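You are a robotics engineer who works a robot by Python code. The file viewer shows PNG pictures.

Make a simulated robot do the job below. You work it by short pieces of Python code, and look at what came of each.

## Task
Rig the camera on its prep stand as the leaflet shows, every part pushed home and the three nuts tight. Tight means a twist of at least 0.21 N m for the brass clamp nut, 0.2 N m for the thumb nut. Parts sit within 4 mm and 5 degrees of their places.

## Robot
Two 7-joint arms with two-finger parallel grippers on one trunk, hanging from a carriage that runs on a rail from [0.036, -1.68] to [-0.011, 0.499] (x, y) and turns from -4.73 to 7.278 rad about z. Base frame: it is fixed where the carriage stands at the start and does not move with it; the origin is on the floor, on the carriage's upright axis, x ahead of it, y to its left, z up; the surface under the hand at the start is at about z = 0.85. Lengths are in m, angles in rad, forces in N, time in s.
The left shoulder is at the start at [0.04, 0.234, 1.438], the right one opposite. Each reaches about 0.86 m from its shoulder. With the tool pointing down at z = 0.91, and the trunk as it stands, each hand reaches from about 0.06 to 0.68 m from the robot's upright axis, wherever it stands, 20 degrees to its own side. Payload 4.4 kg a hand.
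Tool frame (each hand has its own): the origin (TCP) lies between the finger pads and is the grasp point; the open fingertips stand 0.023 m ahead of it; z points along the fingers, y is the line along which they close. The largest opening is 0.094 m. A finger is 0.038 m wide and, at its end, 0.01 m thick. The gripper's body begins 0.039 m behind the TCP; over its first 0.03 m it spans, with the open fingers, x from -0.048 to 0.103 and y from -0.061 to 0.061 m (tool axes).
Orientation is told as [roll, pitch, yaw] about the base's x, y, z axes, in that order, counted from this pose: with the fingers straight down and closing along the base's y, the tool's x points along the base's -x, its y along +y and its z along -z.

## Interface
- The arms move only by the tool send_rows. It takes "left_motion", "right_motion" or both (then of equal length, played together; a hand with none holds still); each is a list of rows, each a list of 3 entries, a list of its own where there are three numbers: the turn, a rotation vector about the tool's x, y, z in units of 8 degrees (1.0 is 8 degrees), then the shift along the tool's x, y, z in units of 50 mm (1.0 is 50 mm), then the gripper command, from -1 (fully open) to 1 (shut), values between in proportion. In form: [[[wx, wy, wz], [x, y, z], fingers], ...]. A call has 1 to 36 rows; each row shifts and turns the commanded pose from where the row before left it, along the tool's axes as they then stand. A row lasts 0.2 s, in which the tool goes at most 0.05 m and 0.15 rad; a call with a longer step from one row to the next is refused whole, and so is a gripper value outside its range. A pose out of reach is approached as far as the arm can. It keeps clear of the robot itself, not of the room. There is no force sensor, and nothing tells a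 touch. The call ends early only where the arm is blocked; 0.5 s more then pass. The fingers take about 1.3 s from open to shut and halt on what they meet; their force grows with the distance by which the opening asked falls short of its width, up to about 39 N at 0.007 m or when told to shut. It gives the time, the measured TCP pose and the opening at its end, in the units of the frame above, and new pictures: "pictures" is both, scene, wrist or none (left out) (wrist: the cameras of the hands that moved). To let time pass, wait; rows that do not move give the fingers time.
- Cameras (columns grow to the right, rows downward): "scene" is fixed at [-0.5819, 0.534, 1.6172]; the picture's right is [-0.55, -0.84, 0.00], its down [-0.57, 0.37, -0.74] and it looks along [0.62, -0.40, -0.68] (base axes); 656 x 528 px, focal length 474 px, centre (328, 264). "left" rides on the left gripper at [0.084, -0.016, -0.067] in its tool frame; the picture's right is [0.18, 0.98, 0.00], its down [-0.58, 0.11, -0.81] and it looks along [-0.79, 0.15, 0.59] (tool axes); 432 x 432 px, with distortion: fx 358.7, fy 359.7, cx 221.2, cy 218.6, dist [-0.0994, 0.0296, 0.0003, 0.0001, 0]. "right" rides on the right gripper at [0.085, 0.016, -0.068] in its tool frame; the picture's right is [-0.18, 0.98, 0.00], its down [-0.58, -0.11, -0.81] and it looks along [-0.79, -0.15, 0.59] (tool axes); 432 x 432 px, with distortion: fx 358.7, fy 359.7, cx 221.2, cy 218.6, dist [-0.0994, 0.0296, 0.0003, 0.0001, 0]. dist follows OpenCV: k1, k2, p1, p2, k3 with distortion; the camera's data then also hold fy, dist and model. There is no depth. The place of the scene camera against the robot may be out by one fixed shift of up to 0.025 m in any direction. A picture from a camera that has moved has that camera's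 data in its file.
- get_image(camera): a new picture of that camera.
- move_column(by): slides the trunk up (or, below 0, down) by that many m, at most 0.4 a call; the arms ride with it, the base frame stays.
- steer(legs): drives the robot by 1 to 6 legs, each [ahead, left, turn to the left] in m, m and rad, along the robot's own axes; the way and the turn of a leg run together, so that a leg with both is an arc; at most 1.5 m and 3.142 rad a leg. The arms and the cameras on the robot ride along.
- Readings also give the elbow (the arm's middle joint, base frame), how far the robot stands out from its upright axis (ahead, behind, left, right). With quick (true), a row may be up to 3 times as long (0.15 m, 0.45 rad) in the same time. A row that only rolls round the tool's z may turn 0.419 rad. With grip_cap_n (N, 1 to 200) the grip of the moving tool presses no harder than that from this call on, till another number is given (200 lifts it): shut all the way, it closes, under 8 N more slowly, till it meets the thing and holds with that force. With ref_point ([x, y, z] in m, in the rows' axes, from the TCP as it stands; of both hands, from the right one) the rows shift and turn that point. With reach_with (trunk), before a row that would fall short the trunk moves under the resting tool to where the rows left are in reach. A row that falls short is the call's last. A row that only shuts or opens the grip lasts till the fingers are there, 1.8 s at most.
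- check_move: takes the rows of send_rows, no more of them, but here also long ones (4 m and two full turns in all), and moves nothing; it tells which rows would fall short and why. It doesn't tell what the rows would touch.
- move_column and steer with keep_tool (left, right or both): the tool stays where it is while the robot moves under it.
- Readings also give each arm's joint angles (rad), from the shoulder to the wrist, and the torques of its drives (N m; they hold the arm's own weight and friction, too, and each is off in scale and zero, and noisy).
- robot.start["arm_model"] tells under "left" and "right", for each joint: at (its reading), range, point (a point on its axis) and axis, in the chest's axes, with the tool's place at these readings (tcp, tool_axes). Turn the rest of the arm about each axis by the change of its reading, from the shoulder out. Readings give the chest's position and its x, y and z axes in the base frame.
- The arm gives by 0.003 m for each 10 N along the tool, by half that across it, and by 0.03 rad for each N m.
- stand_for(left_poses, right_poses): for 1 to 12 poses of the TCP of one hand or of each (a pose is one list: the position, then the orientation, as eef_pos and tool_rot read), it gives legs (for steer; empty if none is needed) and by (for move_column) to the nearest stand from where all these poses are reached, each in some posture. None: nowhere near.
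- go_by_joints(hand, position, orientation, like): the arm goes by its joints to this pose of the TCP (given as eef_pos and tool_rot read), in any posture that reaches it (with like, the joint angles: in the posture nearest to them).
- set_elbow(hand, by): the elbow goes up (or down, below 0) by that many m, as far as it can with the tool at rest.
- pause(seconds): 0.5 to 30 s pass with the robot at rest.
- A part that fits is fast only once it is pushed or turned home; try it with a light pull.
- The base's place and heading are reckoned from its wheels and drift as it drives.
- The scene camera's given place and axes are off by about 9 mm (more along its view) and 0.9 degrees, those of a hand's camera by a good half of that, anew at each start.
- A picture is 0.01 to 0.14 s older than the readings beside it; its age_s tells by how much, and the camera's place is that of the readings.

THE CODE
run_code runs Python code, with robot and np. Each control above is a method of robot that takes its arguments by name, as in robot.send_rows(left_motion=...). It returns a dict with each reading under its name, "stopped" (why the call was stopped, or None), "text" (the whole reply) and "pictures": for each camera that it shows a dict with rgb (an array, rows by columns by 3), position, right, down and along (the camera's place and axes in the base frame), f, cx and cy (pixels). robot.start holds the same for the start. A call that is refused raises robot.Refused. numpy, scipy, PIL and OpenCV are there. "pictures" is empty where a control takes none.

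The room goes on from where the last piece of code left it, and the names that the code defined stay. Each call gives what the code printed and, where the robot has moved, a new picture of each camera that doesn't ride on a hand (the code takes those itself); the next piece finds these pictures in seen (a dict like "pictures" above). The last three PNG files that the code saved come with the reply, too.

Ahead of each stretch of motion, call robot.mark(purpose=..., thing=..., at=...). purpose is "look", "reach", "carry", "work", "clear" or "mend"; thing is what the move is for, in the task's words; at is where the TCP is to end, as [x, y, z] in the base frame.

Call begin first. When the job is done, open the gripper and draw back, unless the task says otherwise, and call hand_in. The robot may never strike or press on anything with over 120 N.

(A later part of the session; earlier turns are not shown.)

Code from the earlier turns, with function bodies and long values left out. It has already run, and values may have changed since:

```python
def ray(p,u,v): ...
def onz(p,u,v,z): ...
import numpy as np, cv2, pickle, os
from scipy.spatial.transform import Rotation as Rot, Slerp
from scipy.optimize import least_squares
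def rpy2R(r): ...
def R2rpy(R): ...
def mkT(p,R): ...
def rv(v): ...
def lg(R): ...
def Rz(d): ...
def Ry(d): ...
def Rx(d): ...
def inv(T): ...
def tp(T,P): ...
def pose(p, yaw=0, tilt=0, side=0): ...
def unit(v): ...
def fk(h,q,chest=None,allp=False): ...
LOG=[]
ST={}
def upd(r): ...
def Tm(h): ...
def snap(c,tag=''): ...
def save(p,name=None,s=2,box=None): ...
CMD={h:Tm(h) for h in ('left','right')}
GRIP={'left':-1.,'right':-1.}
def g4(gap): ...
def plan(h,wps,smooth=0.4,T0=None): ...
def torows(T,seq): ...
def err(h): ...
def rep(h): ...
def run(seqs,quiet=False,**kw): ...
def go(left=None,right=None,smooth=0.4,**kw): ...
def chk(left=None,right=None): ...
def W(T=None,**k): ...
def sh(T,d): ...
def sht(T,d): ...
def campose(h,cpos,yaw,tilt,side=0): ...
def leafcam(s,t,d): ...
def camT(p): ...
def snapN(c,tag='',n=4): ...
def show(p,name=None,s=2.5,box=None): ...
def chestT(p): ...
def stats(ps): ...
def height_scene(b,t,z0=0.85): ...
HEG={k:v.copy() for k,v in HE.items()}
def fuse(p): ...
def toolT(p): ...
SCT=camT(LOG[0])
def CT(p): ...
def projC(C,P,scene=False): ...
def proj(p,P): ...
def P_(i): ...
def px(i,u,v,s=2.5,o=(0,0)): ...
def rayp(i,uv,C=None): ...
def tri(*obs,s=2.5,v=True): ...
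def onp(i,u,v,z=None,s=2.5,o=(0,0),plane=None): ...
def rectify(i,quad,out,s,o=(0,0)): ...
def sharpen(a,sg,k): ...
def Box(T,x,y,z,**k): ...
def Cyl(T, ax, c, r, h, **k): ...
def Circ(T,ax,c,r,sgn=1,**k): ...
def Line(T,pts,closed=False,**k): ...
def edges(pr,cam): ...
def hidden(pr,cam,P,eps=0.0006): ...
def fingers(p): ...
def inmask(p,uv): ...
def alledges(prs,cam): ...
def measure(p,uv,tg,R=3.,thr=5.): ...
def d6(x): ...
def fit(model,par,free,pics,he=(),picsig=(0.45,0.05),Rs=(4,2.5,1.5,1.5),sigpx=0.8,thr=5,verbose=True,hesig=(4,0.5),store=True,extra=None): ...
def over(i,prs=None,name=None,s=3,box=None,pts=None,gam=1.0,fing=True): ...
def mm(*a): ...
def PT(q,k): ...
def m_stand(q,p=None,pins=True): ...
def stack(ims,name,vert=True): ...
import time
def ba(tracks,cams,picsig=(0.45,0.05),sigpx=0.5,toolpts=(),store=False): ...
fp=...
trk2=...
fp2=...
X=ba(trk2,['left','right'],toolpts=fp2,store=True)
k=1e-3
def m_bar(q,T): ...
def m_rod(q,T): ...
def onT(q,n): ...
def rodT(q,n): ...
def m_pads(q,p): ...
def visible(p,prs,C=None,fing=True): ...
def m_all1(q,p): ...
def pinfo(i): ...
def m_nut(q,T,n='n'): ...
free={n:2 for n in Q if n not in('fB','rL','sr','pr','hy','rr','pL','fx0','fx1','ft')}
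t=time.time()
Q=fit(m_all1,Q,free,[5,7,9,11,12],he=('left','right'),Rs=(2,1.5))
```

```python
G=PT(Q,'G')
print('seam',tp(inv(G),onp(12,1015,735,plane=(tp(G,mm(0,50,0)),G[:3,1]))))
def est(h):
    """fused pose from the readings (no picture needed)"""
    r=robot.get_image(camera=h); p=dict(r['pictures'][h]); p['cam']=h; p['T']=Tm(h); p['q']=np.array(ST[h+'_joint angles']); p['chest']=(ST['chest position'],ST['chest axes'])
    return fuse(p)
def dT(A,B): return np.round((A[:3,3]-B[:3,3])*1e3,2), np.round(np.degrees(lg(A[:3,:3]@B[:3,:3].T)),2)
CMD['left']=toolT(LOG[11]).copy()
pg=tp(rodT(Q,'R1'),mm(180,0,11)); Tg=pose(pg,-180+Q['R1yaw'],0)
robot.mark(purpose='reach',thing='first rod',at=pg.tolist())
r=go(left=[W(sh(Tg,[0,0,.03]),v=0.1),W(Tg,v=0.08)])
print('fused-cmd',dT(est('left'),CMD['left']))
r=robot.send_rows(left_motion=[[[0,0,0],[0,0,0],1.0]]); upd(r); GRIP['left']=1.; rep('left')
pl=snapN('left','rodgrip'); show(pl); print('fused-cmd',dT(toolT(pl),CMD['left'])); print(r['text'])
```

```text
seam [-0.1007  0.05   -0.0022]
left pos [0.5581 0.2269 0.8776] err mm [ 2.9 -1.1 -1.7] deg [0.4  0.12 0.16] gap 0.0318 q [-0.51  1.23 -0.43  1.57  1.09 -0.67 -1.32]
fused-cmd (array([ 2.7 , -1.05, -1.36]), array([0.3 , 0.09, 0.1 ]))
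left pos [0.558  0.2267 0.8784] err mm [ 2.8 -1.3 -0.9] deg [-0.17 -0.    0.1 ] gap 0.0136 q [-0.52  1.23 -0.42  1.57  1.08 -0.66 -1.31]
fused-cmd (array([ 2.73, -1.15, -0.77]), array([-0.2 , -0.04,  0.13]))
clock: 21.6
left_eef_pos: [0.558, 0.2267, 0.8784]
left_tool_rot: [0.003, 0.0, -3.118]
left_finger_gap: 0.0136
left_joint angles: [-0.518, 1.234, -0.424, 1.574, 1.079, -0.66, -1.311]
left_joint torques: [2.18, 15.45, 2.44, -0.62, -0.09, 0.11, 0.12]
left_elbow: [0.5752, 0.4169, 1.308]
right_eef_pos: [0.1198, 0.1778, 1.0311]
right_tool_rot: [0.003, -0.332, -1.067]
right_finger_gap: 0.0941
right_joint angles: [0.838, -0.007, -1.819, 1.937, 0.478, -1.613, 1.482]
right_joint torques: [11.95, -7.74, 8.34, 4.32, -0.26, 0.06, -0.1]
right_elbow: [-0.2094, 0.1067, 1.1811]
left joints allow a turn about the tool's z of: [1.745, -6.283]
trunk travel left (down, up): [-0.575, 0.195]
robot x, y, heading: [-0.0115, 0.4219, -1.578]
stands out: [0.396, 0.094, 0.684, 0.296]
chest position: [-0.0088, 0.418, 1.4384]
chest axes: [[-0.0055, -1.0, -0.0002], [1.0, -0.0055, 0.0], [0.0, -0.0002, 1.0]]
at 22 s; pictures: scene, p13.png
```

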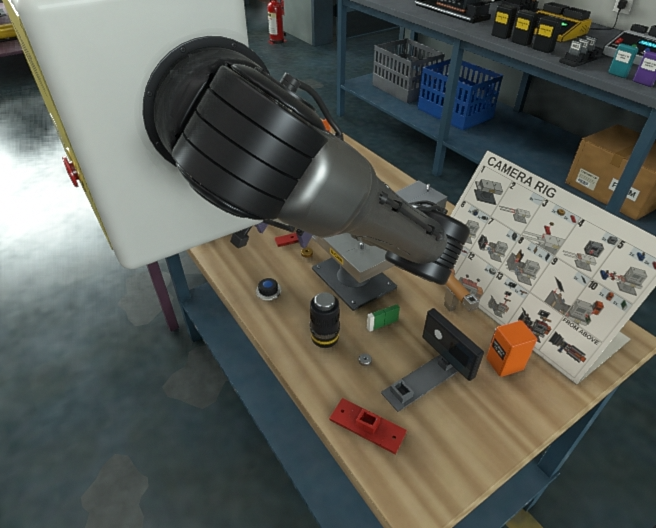

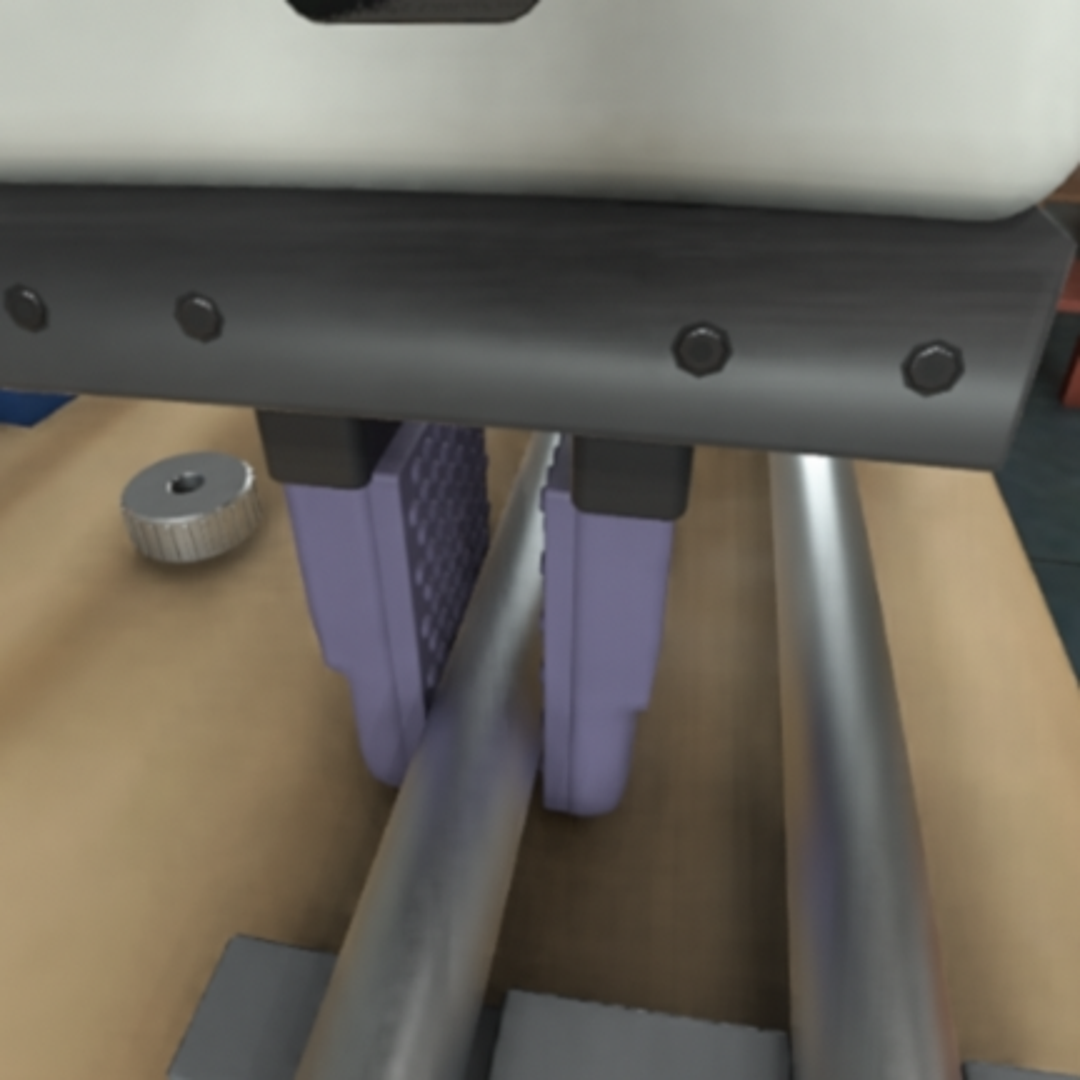

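```python
CMD['left']=LOG[11]['cmd']@inv(toolT(LOG[11]))@CMD['left']; rep('left')
# scene camera pose from known points (3x picture coordinates)
G=PT(Q,'G'); Bt=onT(Q,'B')
def s7(u,v): return px(0,u,v,7,(230,150))
kp=[(tp(G,mm(-170,50,0)),s7(916,856)),(tp(G,mm(-170,-50,0)),s7(1166,733)),(tp(G,mm(0,-50,0)),s7(843,463)),(tp(G,mm(0,50,0)),s7(594,571)),(tp(G,mm(0,65,-103.4)),s7(575,826)),(tp(G,mm(-170,65,-103.4)),s7(862,1112)),(tp(G,mm(-170,-65,-103.4)),s7(1168,948)),
 (mm(Q['Nx'],Q['Ny'],863),s7(538,706)),(tp(Bt,mm(0,0,9.4)),s7(434,608)),(mm(Q['Mx'],Q['My'],864),px(0,601,270,8,(150,165))),(mm(136.8,219.6,872.7),s7(265,938)),(tp(rodT(Q,'R1'),[0,0,0]),px(0,583,531,8,(150,165))),(tp(rodT(Q,'R2'),[0,0,0]),px(0,452,584,8,(150,165)))]
S00=SCT.copy()
s=least_squares(lambda x:np.r_[np.concatenate([projC(S00@d6(x),P,True)[0]-uv for P,uv in kp])/0.4,x/[20,20,20,1.5,1.5,1.5]],np.zeros(6),loss='soft_l1'); SCT[:]=S00@d6(s.x); print(s.x,np.round(s.fun*.4,1))
print('rod far ends',onp(0,236,122,.8683,8,(150,165)),onp(0,122,160,.8683,8,(150,165)))
S7=(7,(230,150))
print('support top'); tri((0,612,366,*S7),(12,315,641)); tri((0,598,384,*S7),(12,302,657)); 
print('ff pin'); tri((0,312,428,*S7),(12,58,802)); tri((0,278,517,*S7),(12,27,916)); tri((0,352,497,*S7),(12,100,865))
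for z in (.91,.92,.93): print('gear top',z,onp(0,252,262,z,*S7))
print('ff far corner', onp(11,72,624,.85),onp(9,145,777,.85),onp(9,70,757,.85),onp(9,305,566,.85))
```

```text
left pos [0.558  0.2267 0.8784] err mm [ 1.1 -1.5 -0.1] deg [-0.1  -0.02  0.17] gap 0.0136 q [-0.52  1.23 -0.42  1.57  1.08 -0.66 -1.31]
[  1.6233  -9.6993 -16.406    0.5652   0.2621  -0.0638] [-0.4  0.   0.4 -0.1 -0.1  0.1  0.6 -0.8 -1.2 -1.6 -0.4  0.2  0.5  0.3
 -0.4  0.1 -0.2  0.1 -0.9 -0.4  0.1 -0.1  0.6  0.8  0.9  0.2  0.  -0.2
 -0.3  0.2  0.1 -0. ]
rod far ends [0.68   0.2304 0.8683] [0.6778 0.275  0.8683]
support top
[ 0.2972 -0.0171  0.9171] miss mm [0.3, 0.3]
[ 0.3003 -0.012   0.9106] miss mm [1.8, 1.8]
ff pin
[0.3499 0.0835 0.8943] miss mm [1.5, 1.5]
[0.3736 0.0912 0.842 ] miss mm [0.4, 0.4]
[0.358  0.0658 0.8508] miss mm [0.0, 0.0]
gear top 0.91 [0.4444 0.0588 0.91  ]
gear top 0.92 [0.4302 0.0654 0.92  ]
gear top 0.93 [0.416 0.072 0.93 ]
ff far corner [0.4887 0.087  0.85  ] [0.4883 0.0863 0.85  ] [0.4857 0.053  0.85  ] [0.3604 0.097  0.85  ]
at 22 s; pictures: none, as the robot has not moved
```

```python
def Gp(x,y,z): return tp(G,mm(x,y,z))
Trod=inv(toolT(LOG[13]))@rodT(Q,'R1'); print(Trod[:3,3])
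Trod=mkT([Trod[0,3],0,0.0103],Rx(180))      # rod along the tool's x, between the pads
def rod_goal(y,x,dz=0,Tr=None): return G@mkT(mm(x,y,-Q['hz']+dz),np.eye(3))@inv(Trod if Tr is None else Tr)
Ts=rod_goal(-30,25,4); print(Ts)
T0=CMD['left']
wl=[W(sh(T0,[0,0,.05]),v=0.12),W(sh(T0,[-.02,-.02,.12])),W(sh(Ts,[.03,0.02,.045])),W(sh(Ts,[0.005,0,.015]),v=0.12),W(Ts,v=0.06)]
chk(left=wl)
robot.mark(purpose='carry',thing='first rod',at=Ts[:3,3].tolist())
r=go(left=wl)
pl=snapN('left','rod1stage'); pr=snapN('right','rod1stage'); print('fused-cmd',dT(toolT(pl),CMD['left']))
over(pl,m_rod(Q,toolT(pl)@Trod)+m_stand(Q)+m_bar(Q,Bt),s=3.5); over(pr,m_rod(Q,toolT(pl)@Trod)+m_stand(Q),s=4)
```

```text
[-0.1827 -0.0017  0.0101]
[[ 0.9998  0.0212 -0.      0.3575]
 [ 0.0212 -0.9998  0.      0.0066]
 [ 0.     -0.     -1.      0.9578]
 [ 0.      0.      0.      1.    ]]
left 16 rows: every row is in reach
left pos [0.3591 0.005  0.9565] err mm [ 1.6 -1.6 -1.3] deg [-0.17 -0.12  0.25] gap 0.0136 q [ 0.18  0.82 -0.55  1.72  0.79 -1.45 -1.06]
fused-cmd (array([ 1.5 , -1.69, -1.14]), array([-0.16, -0.11,  0.2 ]))
at 25 s; pictures: scene, o14.png, o15.png
```

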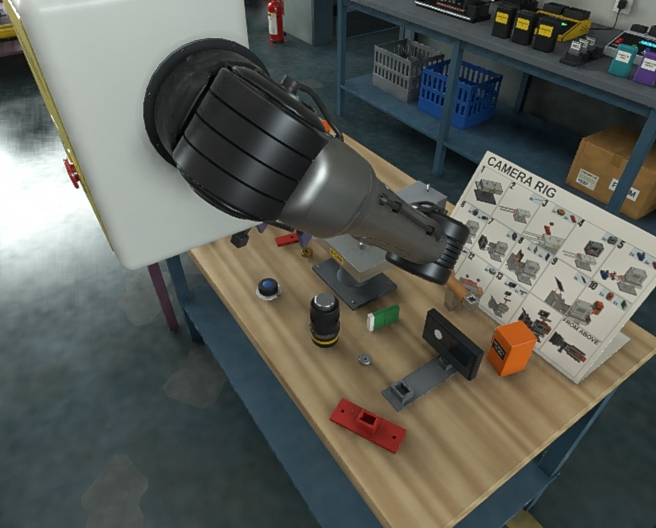

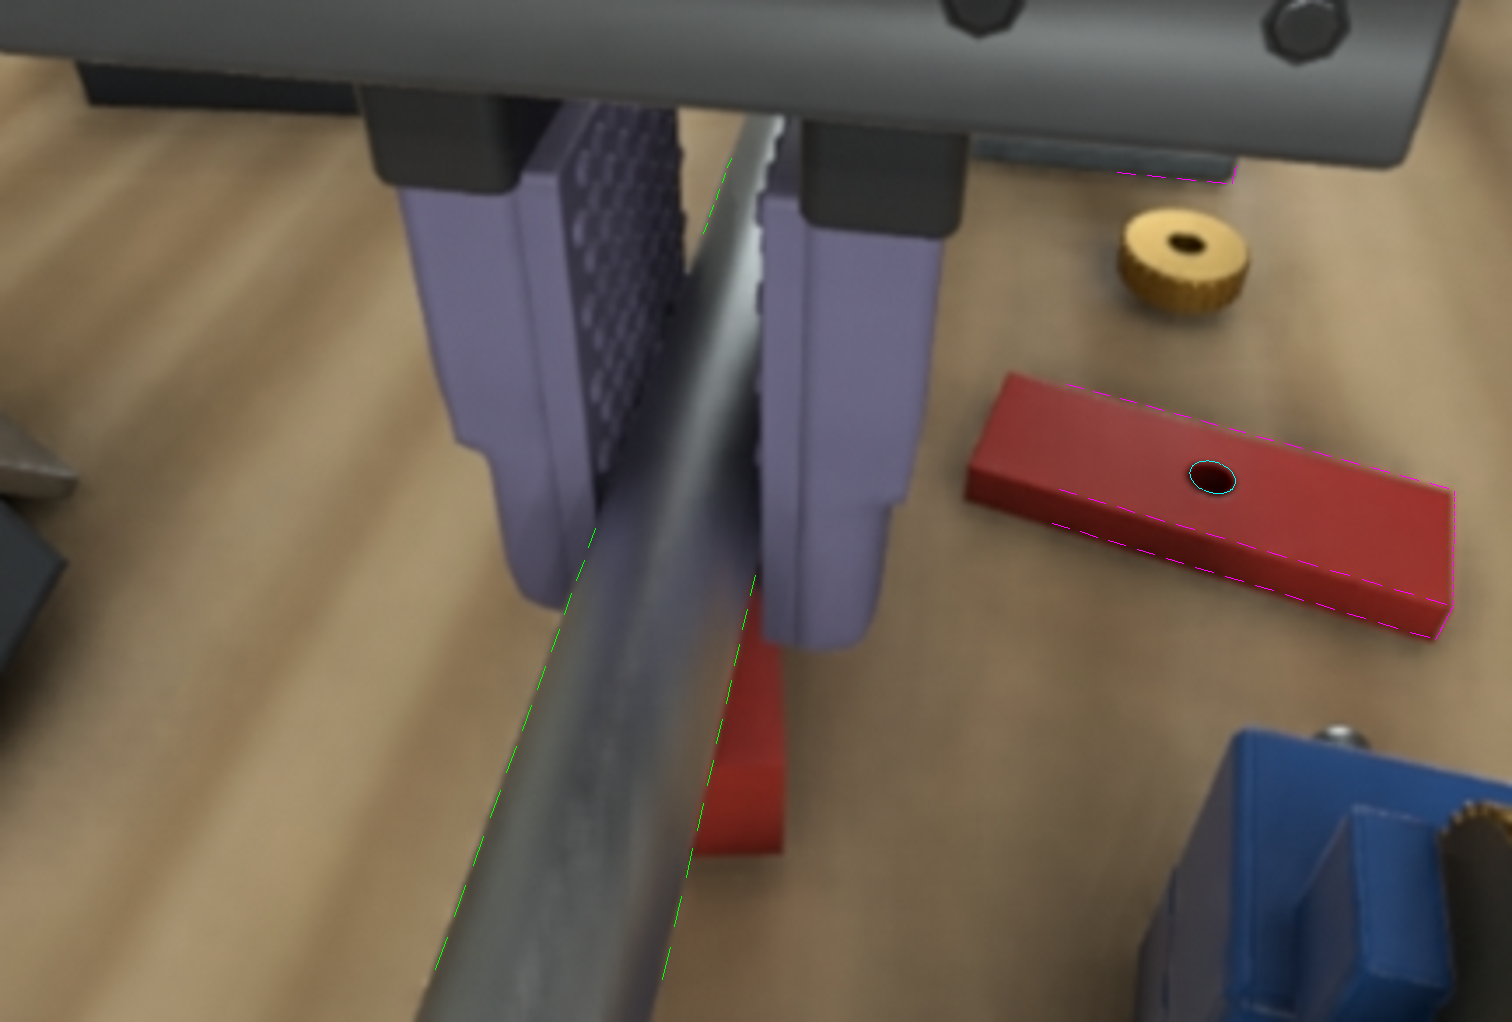

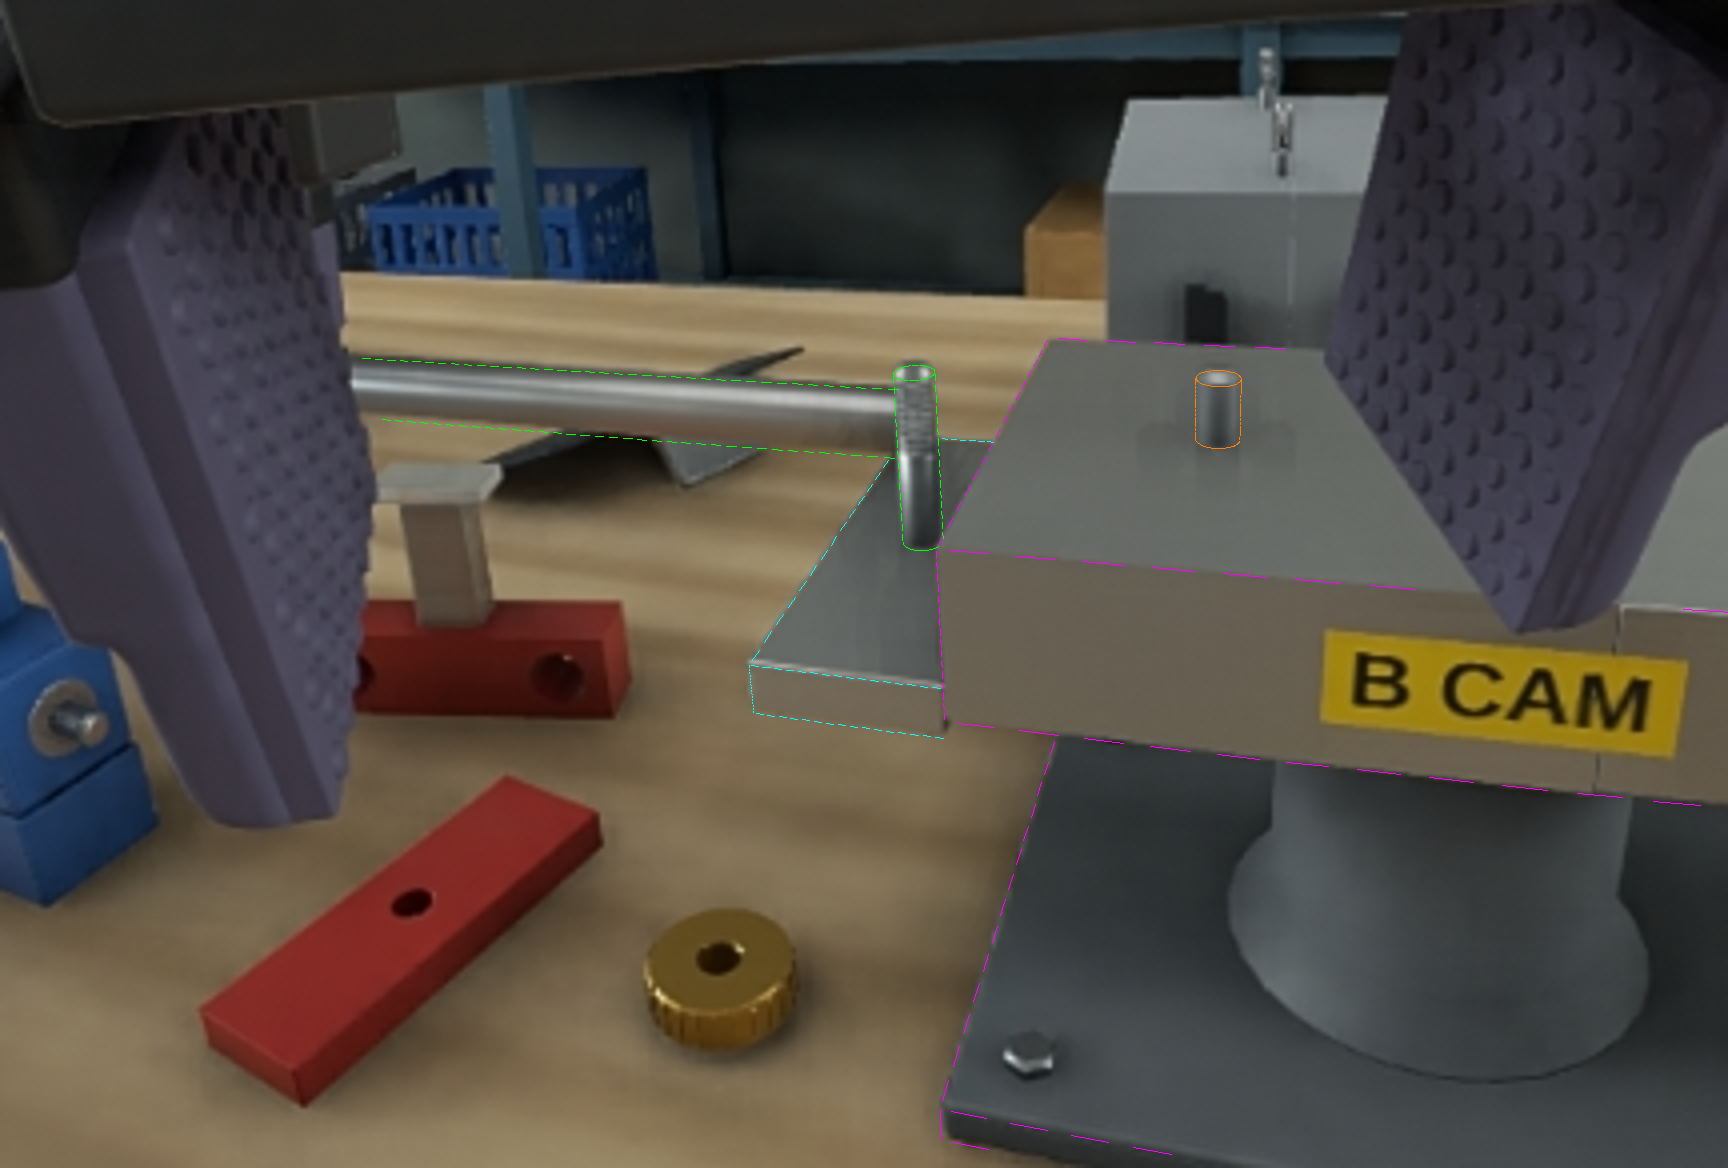

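```python
src=open('lib3.py').read()
i0=src.index('def fit('); i1=src.index('def over(')
fs=src[i0:i1].replace("def mod(q,p,T): \n        return model(q,dict(id=p['id'],cam=p['cam'],Tt=T,gap=p.get('gap')))","def mod(q,p,T,Tt): \n        return model(q,dict(id=p['id'],cam=p['cam'],Tt=T,gap=p.get('gap'),all={a['id']:b for a,b in zip(pics,Tt)}))").replace("mod(q,p,T),","mod(q,p,T,Tt),")
exec(fs)
def pinfo(i):
    p=P_(i); return dict(id=p['id'],cam=p['cam'],Tt=toolT(p) if p['cam']!='scene' else SCT,gap=p.get('gap'),all={a['id']:toolT(a) for a in LOG if a['cam']!='scene'})
def held(q,T0): return T0@d6([q['hx'],q['hy_'],q['hz_'],q['hrx'],q['hry'],q['hrz']])
H0=dict(hx=0,hy_=0,hz_=0,hrx=0,hry=0,hrz=0)
def static1(q): return m_stand(q)+m_bar(q,onT(q,'B'))+m_nut(q,onT(q,'N'))
def inG(T): 
    X=inv(G)@T; return np.round(X[:3,3]*1e3,2),np.round(np.degrees(lg(X[:3,:3])),2)
Trc=mkT([0,0,0.0103],Rx(180)); e0=mkT([-0.1827,0,0],np.eye(3))
def fitrod(il,ir,Trc,e0,extra=[]):
    def m(q,p): return m_rod(q,p['all'][il]@held(q,Trc)@e0)+static1(q)+extra
    q=fit(m,{**Q,**H0},dict(hy_=0.25,hz_=1.5,hry=0.7,hrz=0.2),[il,ir],Rs=(2.5,1.5))
    Tr=held(q,Trc)@e0; print('rod end in rig',inG(toolT(LOG[il])@Tr),'hole z',-Q['hz']); return Tr
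Trod=fitrod(14,15,Trc,e0)
print('tool-cmd',dT(toolT(LOG[14]),CMD['left']))
over(15,m_rod(Q,toolT(LOG[14])@Trod)+m_stand(Q),s=9,box=(80,200,280,310))
```

```text
hy_=0.07(0.12) hz_=0.86(0.35) hry=0.01(0.16) hrz=-0.02(0.12)
 pic 14 n 311 med 0.28 dpose mm [-0.33  0.36  0.37] deg [ 0.02 -0.02  0.  ]
 pic 15 n 756 med 0.23 dpose mm [-0.12  0.28 -0.08] deg [ 0.02 -0.01  0.  ]
rod end in rig (array([ 26.18, -31.9 , -13.91]), array([-0.14, -0.12,  0.18])) hole z -17.637869672176812
tool-cmd (array([ 1.17, -1.33, -0.77]), array([-0.14, -0.13,  0.2 ]))
at 25 s; pictures: o15.png
```

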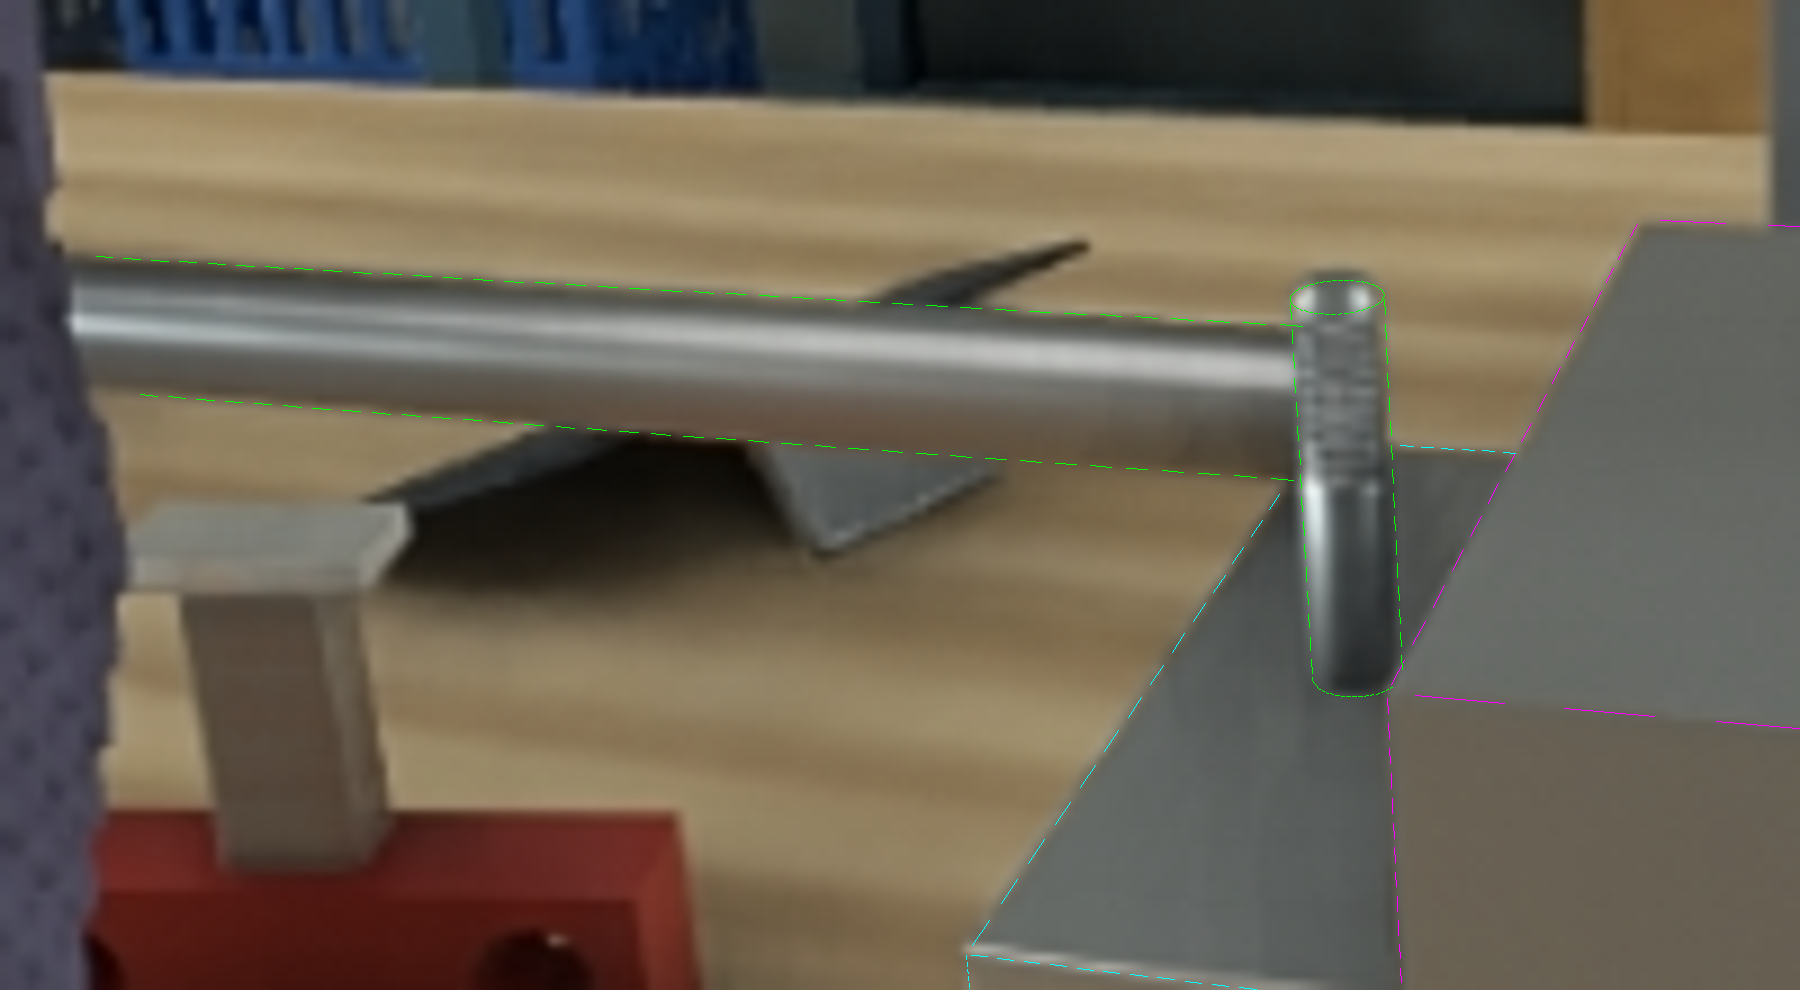

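```python
def corr(h,Tgoal,Tact): return Tgoal@inv(Tact)@CMD[h]
Q['hz']=17.8
Ta=toolT(LOG[14])
T1=corr('left',rod_goal(-30,12),Ta); T2=corr('left',rod_goal(-30,4),Ta)
robot.mark(purpose='carry',thing='first rod',at=T2[:3,3].tolist())
r=go(left=[W(T1,v=0.04),W(T2,v=0.03)],smooth=0.3)
pl=snapN('left','rod1mouth'); pr=snapN('right','rod1mouth'); print('fused-cmd',dT(toolT(pl),CMD['left']),'rod',inG(toolT(pl)@Trod))
Trod=fitrod(pl['id'],pr['id'],Trod@inv(e0),e0); print('tool-cmd',dT(toolT(pl),CMD['left']))
over(pr,m_rod(Q,toolT(pl)@Trod)+m_stand(Q),s=9,box=(80,200,280,310))
```

```text
left pos [0.3356 0.0056 0.9525] err mm [ 0.3 -1.8 -1. ] deg [-0.08  0.06 -0.02] gap 0.0136 q [ 0.18  0.77 -0.55  1.73  0.75 -1.48 -1.04]
fused-cmd (array([ 0.15, -1.07, -0.6 ]), array([-0.14, -0.04,  0.07])) rod (array([  2.97, -29.29, -17.36]), array([ 0.  ,  0.08, -0.13]))
hy_=0.06(0.12) hz_=0.22(0.34) hry=0.02(0.16) hrz=-0.00(0.12)
 pic 16 n 332 med 0.29 dpose mm [ 0.15  0.18 -0.08] deg [ 0.   -0.03 -0.  ]
 pic 17 n 745 med 0.23 dpose mm [-0.22 -0.15 -0.09] deg [ 0.   -0.   -0.01]
rod end in rig (array([  3.13, -29.05, -17.26]), array([ 0.  ,  0.07, -0.14])) hole z -17.8
tool-cmd (array([ 0.3 , -0.89, -0.68]), array([-0.14, -0.08,  0.07]))
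at 27 s; pictures: scene, o17.png
```

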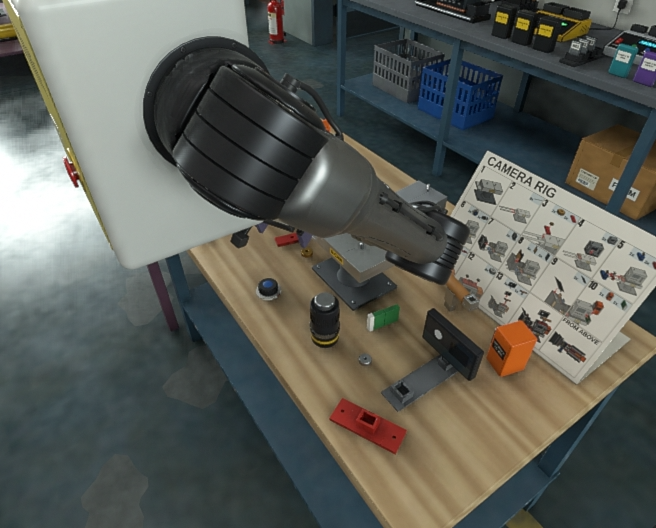

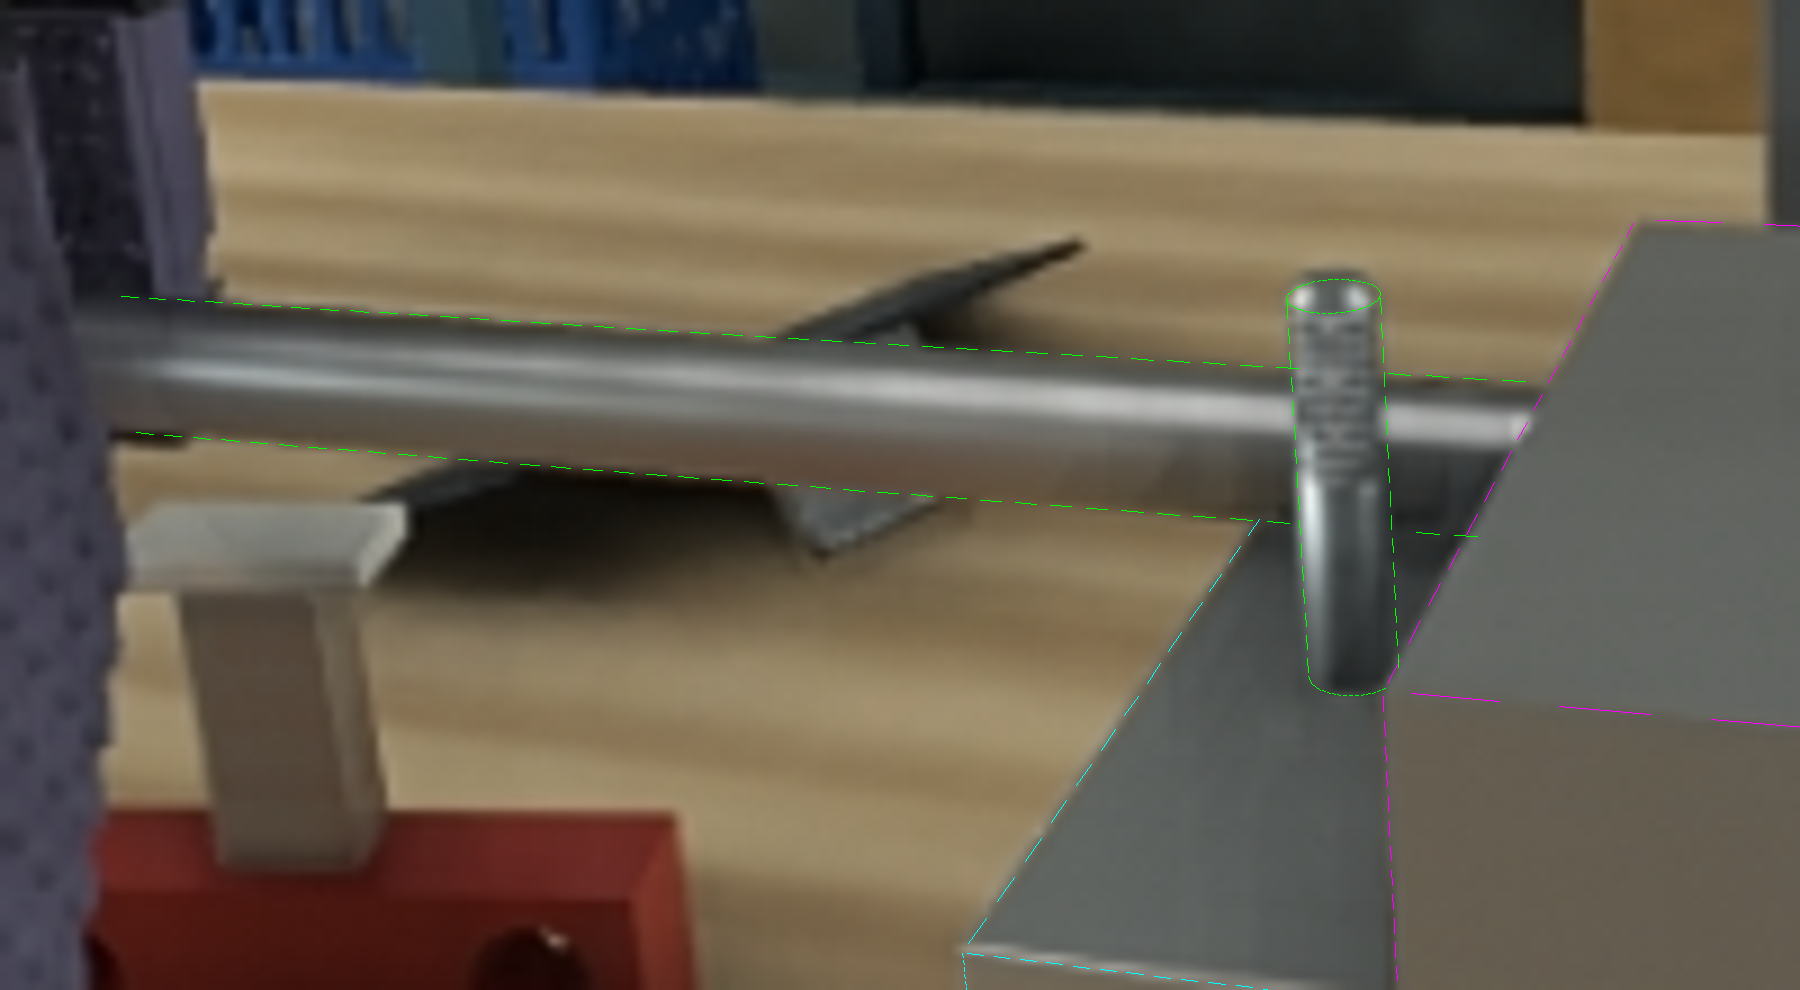

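```python
def torque(h): return np.array(ST[h+'_joint torques'])
def jac(h,q=None):
    q=np.array(ST[h+'_joint angles']) if q is None else q; C=mkT(ST['chest position'],np.array(ST['chest axes']).T)
    T=fk(h,q,C); J=np.zeros((6,7))
    for i in range(7):
        d=q.copy(); d[i]+=1e-4; T2=fk(h,d,C); J[:3,i]=(T2[:3,3]-T[:3,3])/1e-4; J[3:,i]=lg(T2[:3,:3]@T[:3,:3].T)/1e-4
    return J
def wrench(h,t0):
    """force that the tool puts on the world, from the change of torques"""
    J=jac(h); dt=torque(h)-t0; Wt=np.diag([1,1,1,1,4,4,4.]); A=np.vstack([Wt@J.T,np.diag([0,0,0,.3,.3,.3])])
    return np.round(np.linalg.lstsq(A,np.r_[Wt@dt,np.zeros(6)],rcond=None)[0],2)
t0=torque('left'); Ta=toolT(LOG[16]); OFF=inv(Ta)@CMD['left']
robot.mark(purpose='work',thing='first rod',at=rod_goal(-30,-100)[:3,3].tolist())
r=go(left=[W(rod_goal(-29.8,2)@OFF,v=0.02),W(rod_goal(-29.8,-5)@OFF,v=0.02)],smooth=0.2)
E=est('left'); print('fused-cmd',dT(E,CMD['left']),'rod',inG(E@Trod),wrench('left',t0),torque('left')-t0)
```

```text
left pos [0.3297 0.0071 0.9525] err mm [ 2.5  0.2 -0.7] deg [-0.08  0.13 -0.1 ] gap 0.0136 q [ 0.19  0.76 -0.56  1.74  0.74 -1.48 -1.03]
fused-cmd (array([ 2.11,  0.6 , -0.22]), array([-0.1 ,  0.05, -0.02])) rod (array([ -3.17, -28.05, -16.94]), array([ 0.03,  0.13, -0.09])) [-0.59 -3.41 -1.51  0.51  0.05 -0.07] [ 0.77 -0.42 -0.32 -0.34  0.11  0.12 -0.06]
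at 28 s; pictures: scene
```

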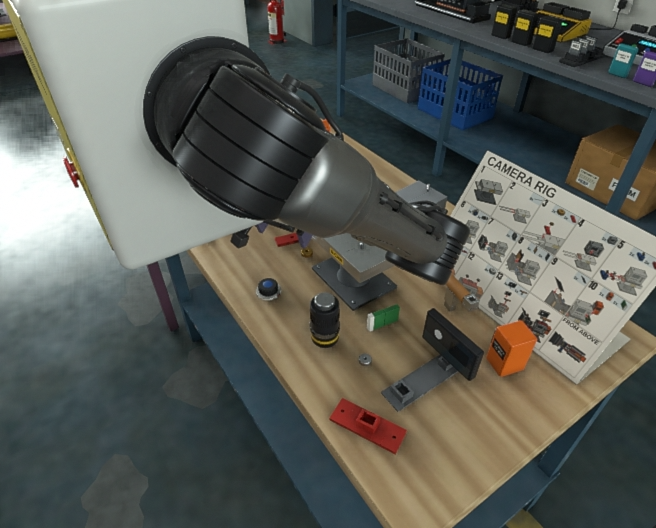

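```python
pl=snapN('left','rod1in'); pr=snapN('right','rod1in')
Trod2=fitrod(pl['id'],pr['id'],Trod@inv(e0),e0); print('tool-cmd',dT(toolT(pl),CMD['left']))
for i in (14,16,pl['id']):
    p=LOG[i]; V=toolT(p); print(i,'read',dT(p['T'],V)[0],'cam',dT(camT(p)@inv(HEG['left']),V)[0],'fk',dT(fk('left',p['q'],chestT(p)),V)[0],'cmd',dT(p['cmd'],V)[0],p['chest'][0])
over(pr,m_rod(Q,toolT(pl)@Trod2)+m_stand(Q),s=9,box=(80,200,280,310))
```

```text
hy_=0.04(0.12) hz_=0.17(0.34) hry=0.04(0.16) hrz=-0.01(0.12)
 pic 18 n 349 med 0.26 dpose mm [-0.29 -0.55  0.13] deg [-0.01 -0.02  0.02]
 pic 19 n 747 med 0.24 dpose mm [-0.06 -0.1  -0.04] deg [ 0.   -0.01 -0.01]
rod end in rig (array([ -3.47, -28.58, -16.59]), array([ 0.02,  0.14, -0.08])) hole z -17.8
tool-cmd (array([ 1.83,  0.05, -0.08]), array([-0.12,  0.03, -0.01]))
14 read [ 0.43 -0.27 -0.5 ] cam [0.52 0.46 0.12] fk [-0.   -1.01 -0.35] cmd [-1.17  1.33  0.77] [-0.0087, 0.4175, 1.4361]
16 read [-0.02 -0.93 -0.35] cam [0.26 0.91 1.43] fk [-0.67  0.9   0.28] cmd [-0.3   0.89  0.68] [-0.0094, 0.4195, 1.4382]
18 read [ 0.69  0.11 -0.63] cam [0.42 1.42 1.18] fk [-0.68  1.05  0.24] cmd [-1.83 -0.05  0.08] [-0.0094, 0.4194, 1.4381]
at 28 s; pictures: o19.png
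```

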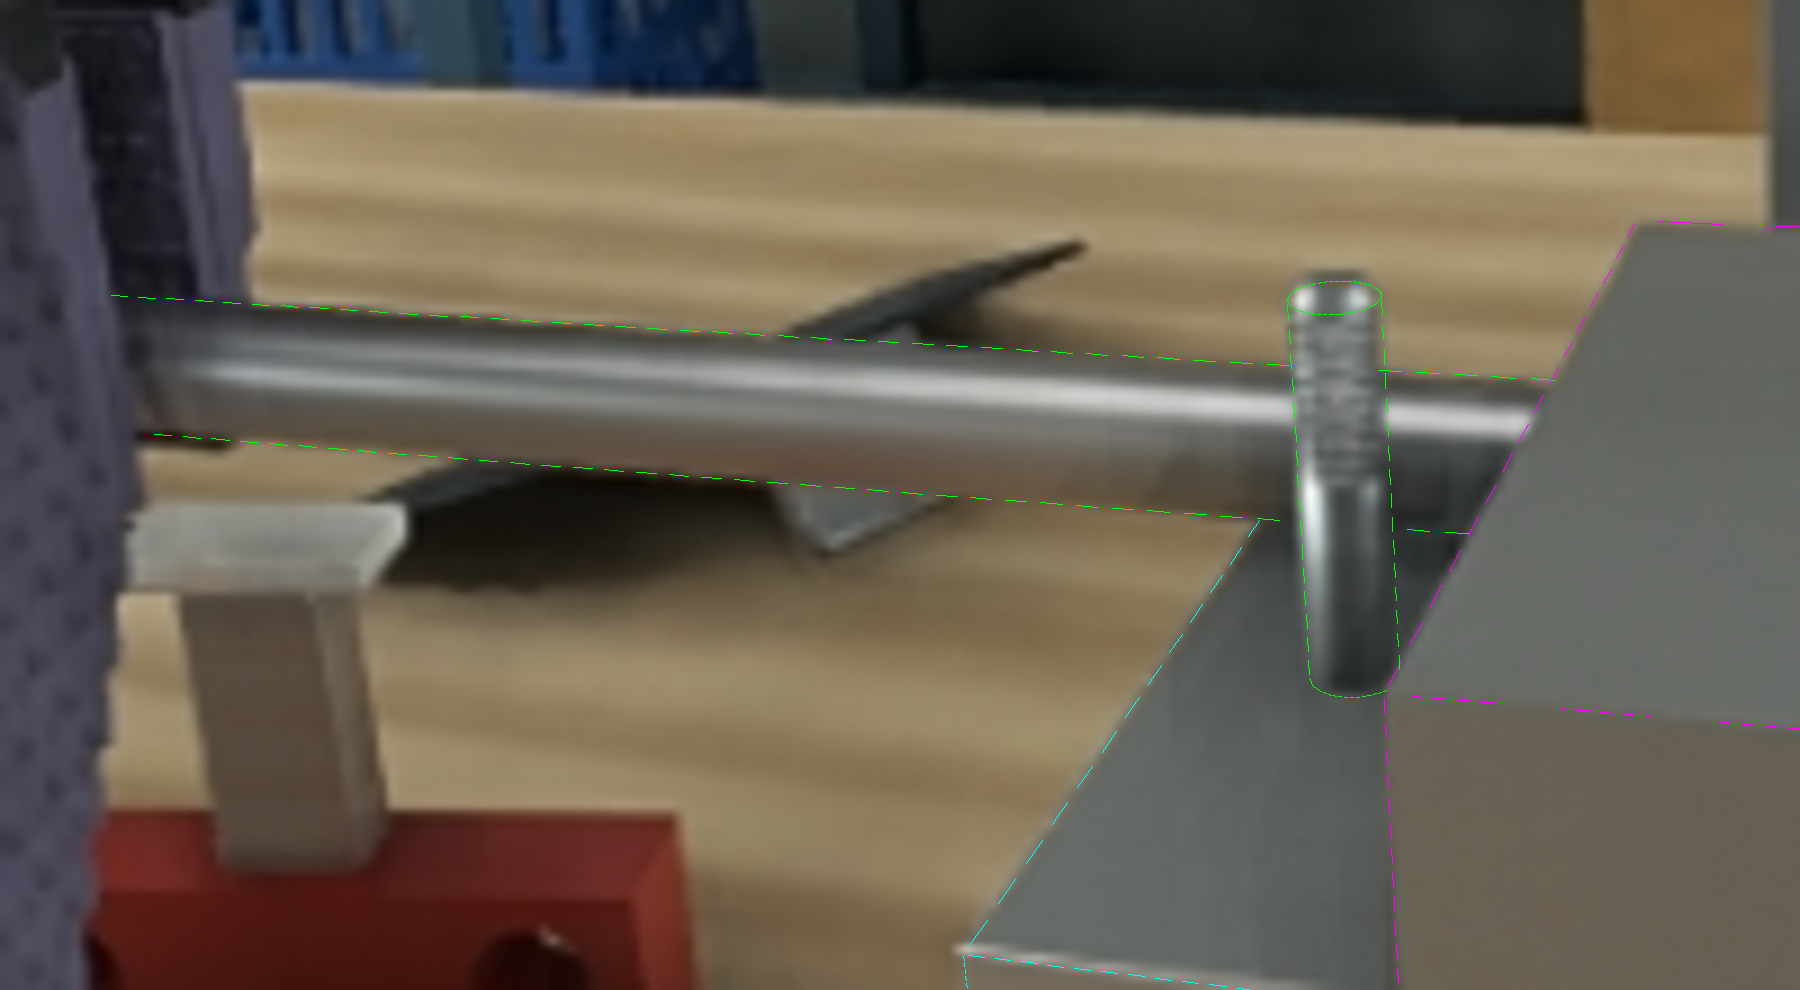

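```python
CH=[p['chest'] for p in LOG if 'chest' in p]
CHEST=mkT(np.mean([c[0] for c in CH],0),Rot.from_matrix([np.array(c[1]).T for c in CH]).mean().as_matrix()); print(CHEST[:3,3],np.std([c[0] for c in CH],0))
def chestT(p):
    T=CHEST.copy()
    if abs(p['chest'][0][2]-T[2,3])>0.004: T[2,3]=p['chest'][0][2]
    return T
for i in (5,7,9,11,14,16,18):
    p=LOG[i]; V=toolT(p); print(i,'read',dT(p['T'],V)[0],'cam',dT(camT(p)@inv(HEG['left']),V)[0],'fk',dT(fk('left',p['q'],chestT(p)),V)[0])
Trod=Trod2; Ta=toolT(LOG[18]); OFF=inv(Ta)@CMD['left']
r=go(left=[W(rod_goal(-30,-4)@OFF,v=0.02),W(rod_goal(-30,-10)@OFF,v=0.02)],smooth=0.2)
E=est('left'); print('fused-cmd',dT(E,CMD['left']),'rod',inG(E@Trod),wrench('left',t0),torque('left')-t0)
```

```text
[-0.0088  0.4185  1.4378] [0.0005 0.0008 0.001 ]
5 read [-0.05  0.65  0.01] cam [ 0.67 -0.03 -0.8 ] fk [-0.82  0.25  0.15]
7 read [-0.44 -0.16  0.38] cam [ 1.    0.36 -0.33] fk [-0.27  0.09 -1.54]
9 read [ 0.02  0.88 -0.55] cam [ 1.27 -0.52  0.42] fk [-0.36 -0.31  1.2 ]
11 read [-0.26 -0.57 -0.08] cam [-0.19  0.43  0.91] fk [ 0.15 -0.57 -0.36]
14 read [ 0.43 -0.27 -0.5 ] cam [0.52 0.46 0.12] fk [-0.11 -0.03  1.39]
16 read [-0.02 -0.93 -0.35] cam [0.26 0.91 1.43] fk [-0.03 -0.17 -0.  ]
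18 read [ 0.69  0.11 -0.63] cam [0.42 1.42 1.18] fk [-0.04  0.13  0.01]
left pos [0.323  0.0064 0.952 ] err mm [ 2.3  0.8 -0.4] deg [-0.06  0.27 -0.24] gap 0.0136 q [ 0.2   0.75 -0.57  1.74  0.74 -1.49 -1.02]
fused-cmd (array([ 2.1,  0.5, -0. ]), array([-0.15,  0.19, -0.22])) rod (array([ -9.74, -28.89, -17.21]), array([-0.04,  0.16, -0.21])) [-0.94 -4.37 -1.34  0.71 -0.03 -0.11] [ 1.1  -0.55 -0.25 -0.32  0.11  0.07 -0.1 ]
at 29 s; pictures: scene
```

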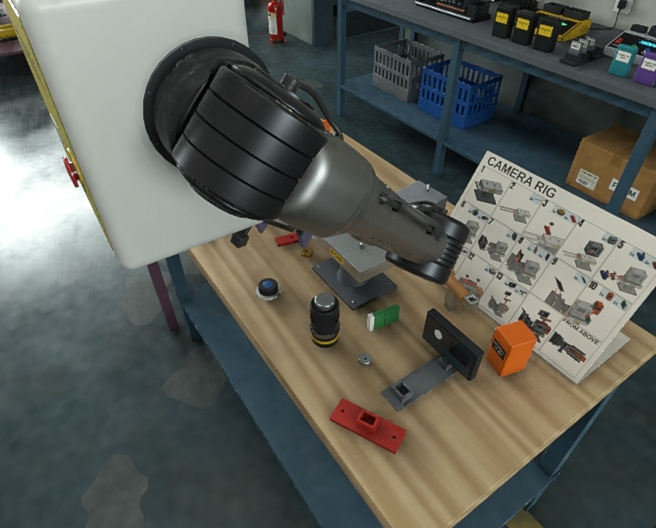

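```python
r=go(left=[W(rod_goal(-29.8,-92)@OFF,v=0.05)],smooth=0.3)
E=est('left'); print('fused-cmd',dT(E,CMD['left']),'rod',inG(E@Trod),wrench('left',t0),torque('left')-t0)
t1=torque('left')
```

```text
left pos [0.24   0.0044 0.9535] err mm [1.3 0.3 1.1] deg [-0.18  0.26 -0.19] gap 0.0136 q [ 0.25  0.61 -0.66  1.77  0.63 -1.58 -0.89]
fused-cmd (array([1.11, 0.42, 1.04]), array([-0.21,  0.21, -0.14])) rod (array([-92.74, -29.  , -16.08]), array([-0.09,  0.19, -0.13])) [-8.21 -3.23 -2.07  0.58 -1.1  -0.01] [-0.05 -3.95 -1.19  0.59  0.19  0.07 -0.03]
at 31 s; pictures: scene
```

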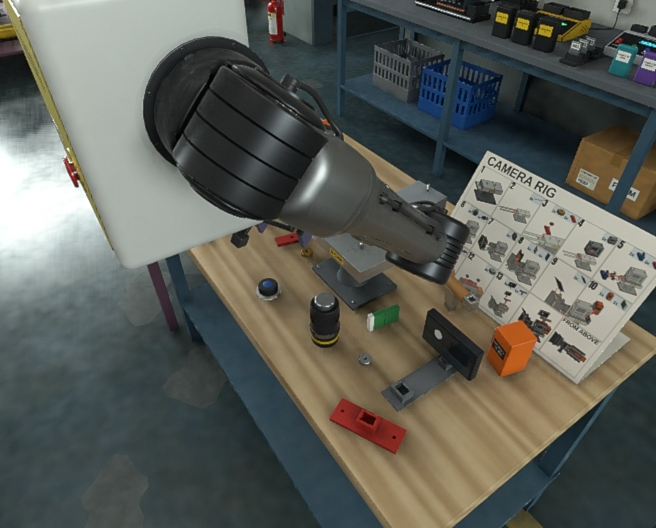

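```python
TQ=[]
def state(h,Th=None,t0=None):
    E=est(h); print(h,'fused-cmd',*dT(E,CMD[h]),'part',*(inG(E@Th) if Th is not None else ()),'F',wrench(h,t0) if t0 is not None else ''); return E
r=go(left=[W(rod_goal(-29.8,-104)@OFF,v=0.025)],smooth=0.2)
E=state('left',Trod,t1)
```

```text
left pos [0.2324 0.004  0.9523] err mm [ 5.7  0.2 -0.1] deg [-0.06  0.32 -0.36] gap 0.0136 q [ 0.26  0.6  -0.67  1.77  0.62 -1.59 -0.89]
left fused-cmd [ 5.47 -0.09  0.22] [-0.11  0.28 -0.28] part [-100.4   -29.13  -16.7 ] [ 0.01  0.25 -0.28] F [-11.06  -3.01   0.91   0.16  -0.76   0.12]
at 32 s; pictures: scene
```

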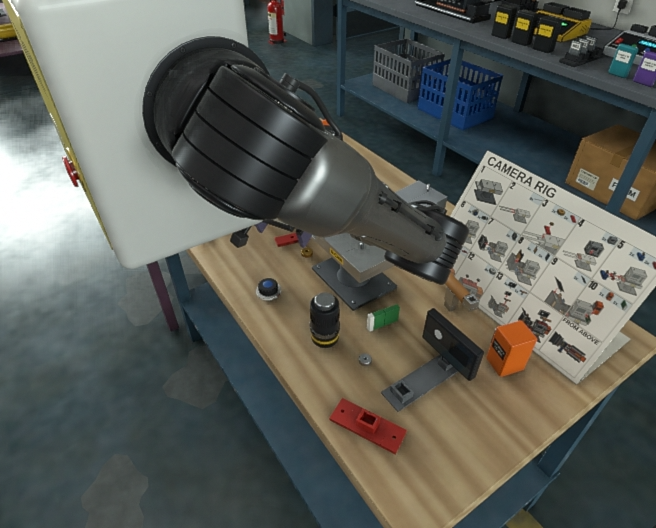

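```python
r=go(left=[W(rod_goal(-29.8,-108)@OFF,v=0.02)],smooth=0.2)
E=state('left',Trod,t1)
r=go(left=[W(rod_goal(-29.8,-95)@OFF,v=0.03)],smooth=0.2)
E=state('left',Trod,t1)
```

```text
left pos [0.2323 0.004  0.9528] err mm [9.6 0.2 0.4] deg [-0.06  0.04 -0.07] gap 0.0136 q [ 0.26  0.59 -0.67  1.77  0.62 -1.59 -0.88]
left fused-cmd [8.91 0.11 0.57] [-0.08  0.04 -0.15] part [-100.92  -29.45  -17.12] [ 0.04  0.01 -0.14] F [-17.9   -5.94  -2.83   0.48  -0.63   0.37]
left pos [0.2349 0.0038 0.9519] err mm [-0.8 -0.2 -0.5] deg [-0.01  0.38 -0.02] gap 0.0136 q [ 0.25  0.6  -0.67  1.77  0.63 -1.58 -0.89]
left fused-cmd [-0.72  0.02 -0.26] [-0.07  0.34 -0.03] part [-97.59 -29.7  -16.98] [ 0.05  0.31 -0.02] F [ 2.28 -4.06 -3.17  0.26 -0.07  0.12]
at 34 s; pictures: scene
```

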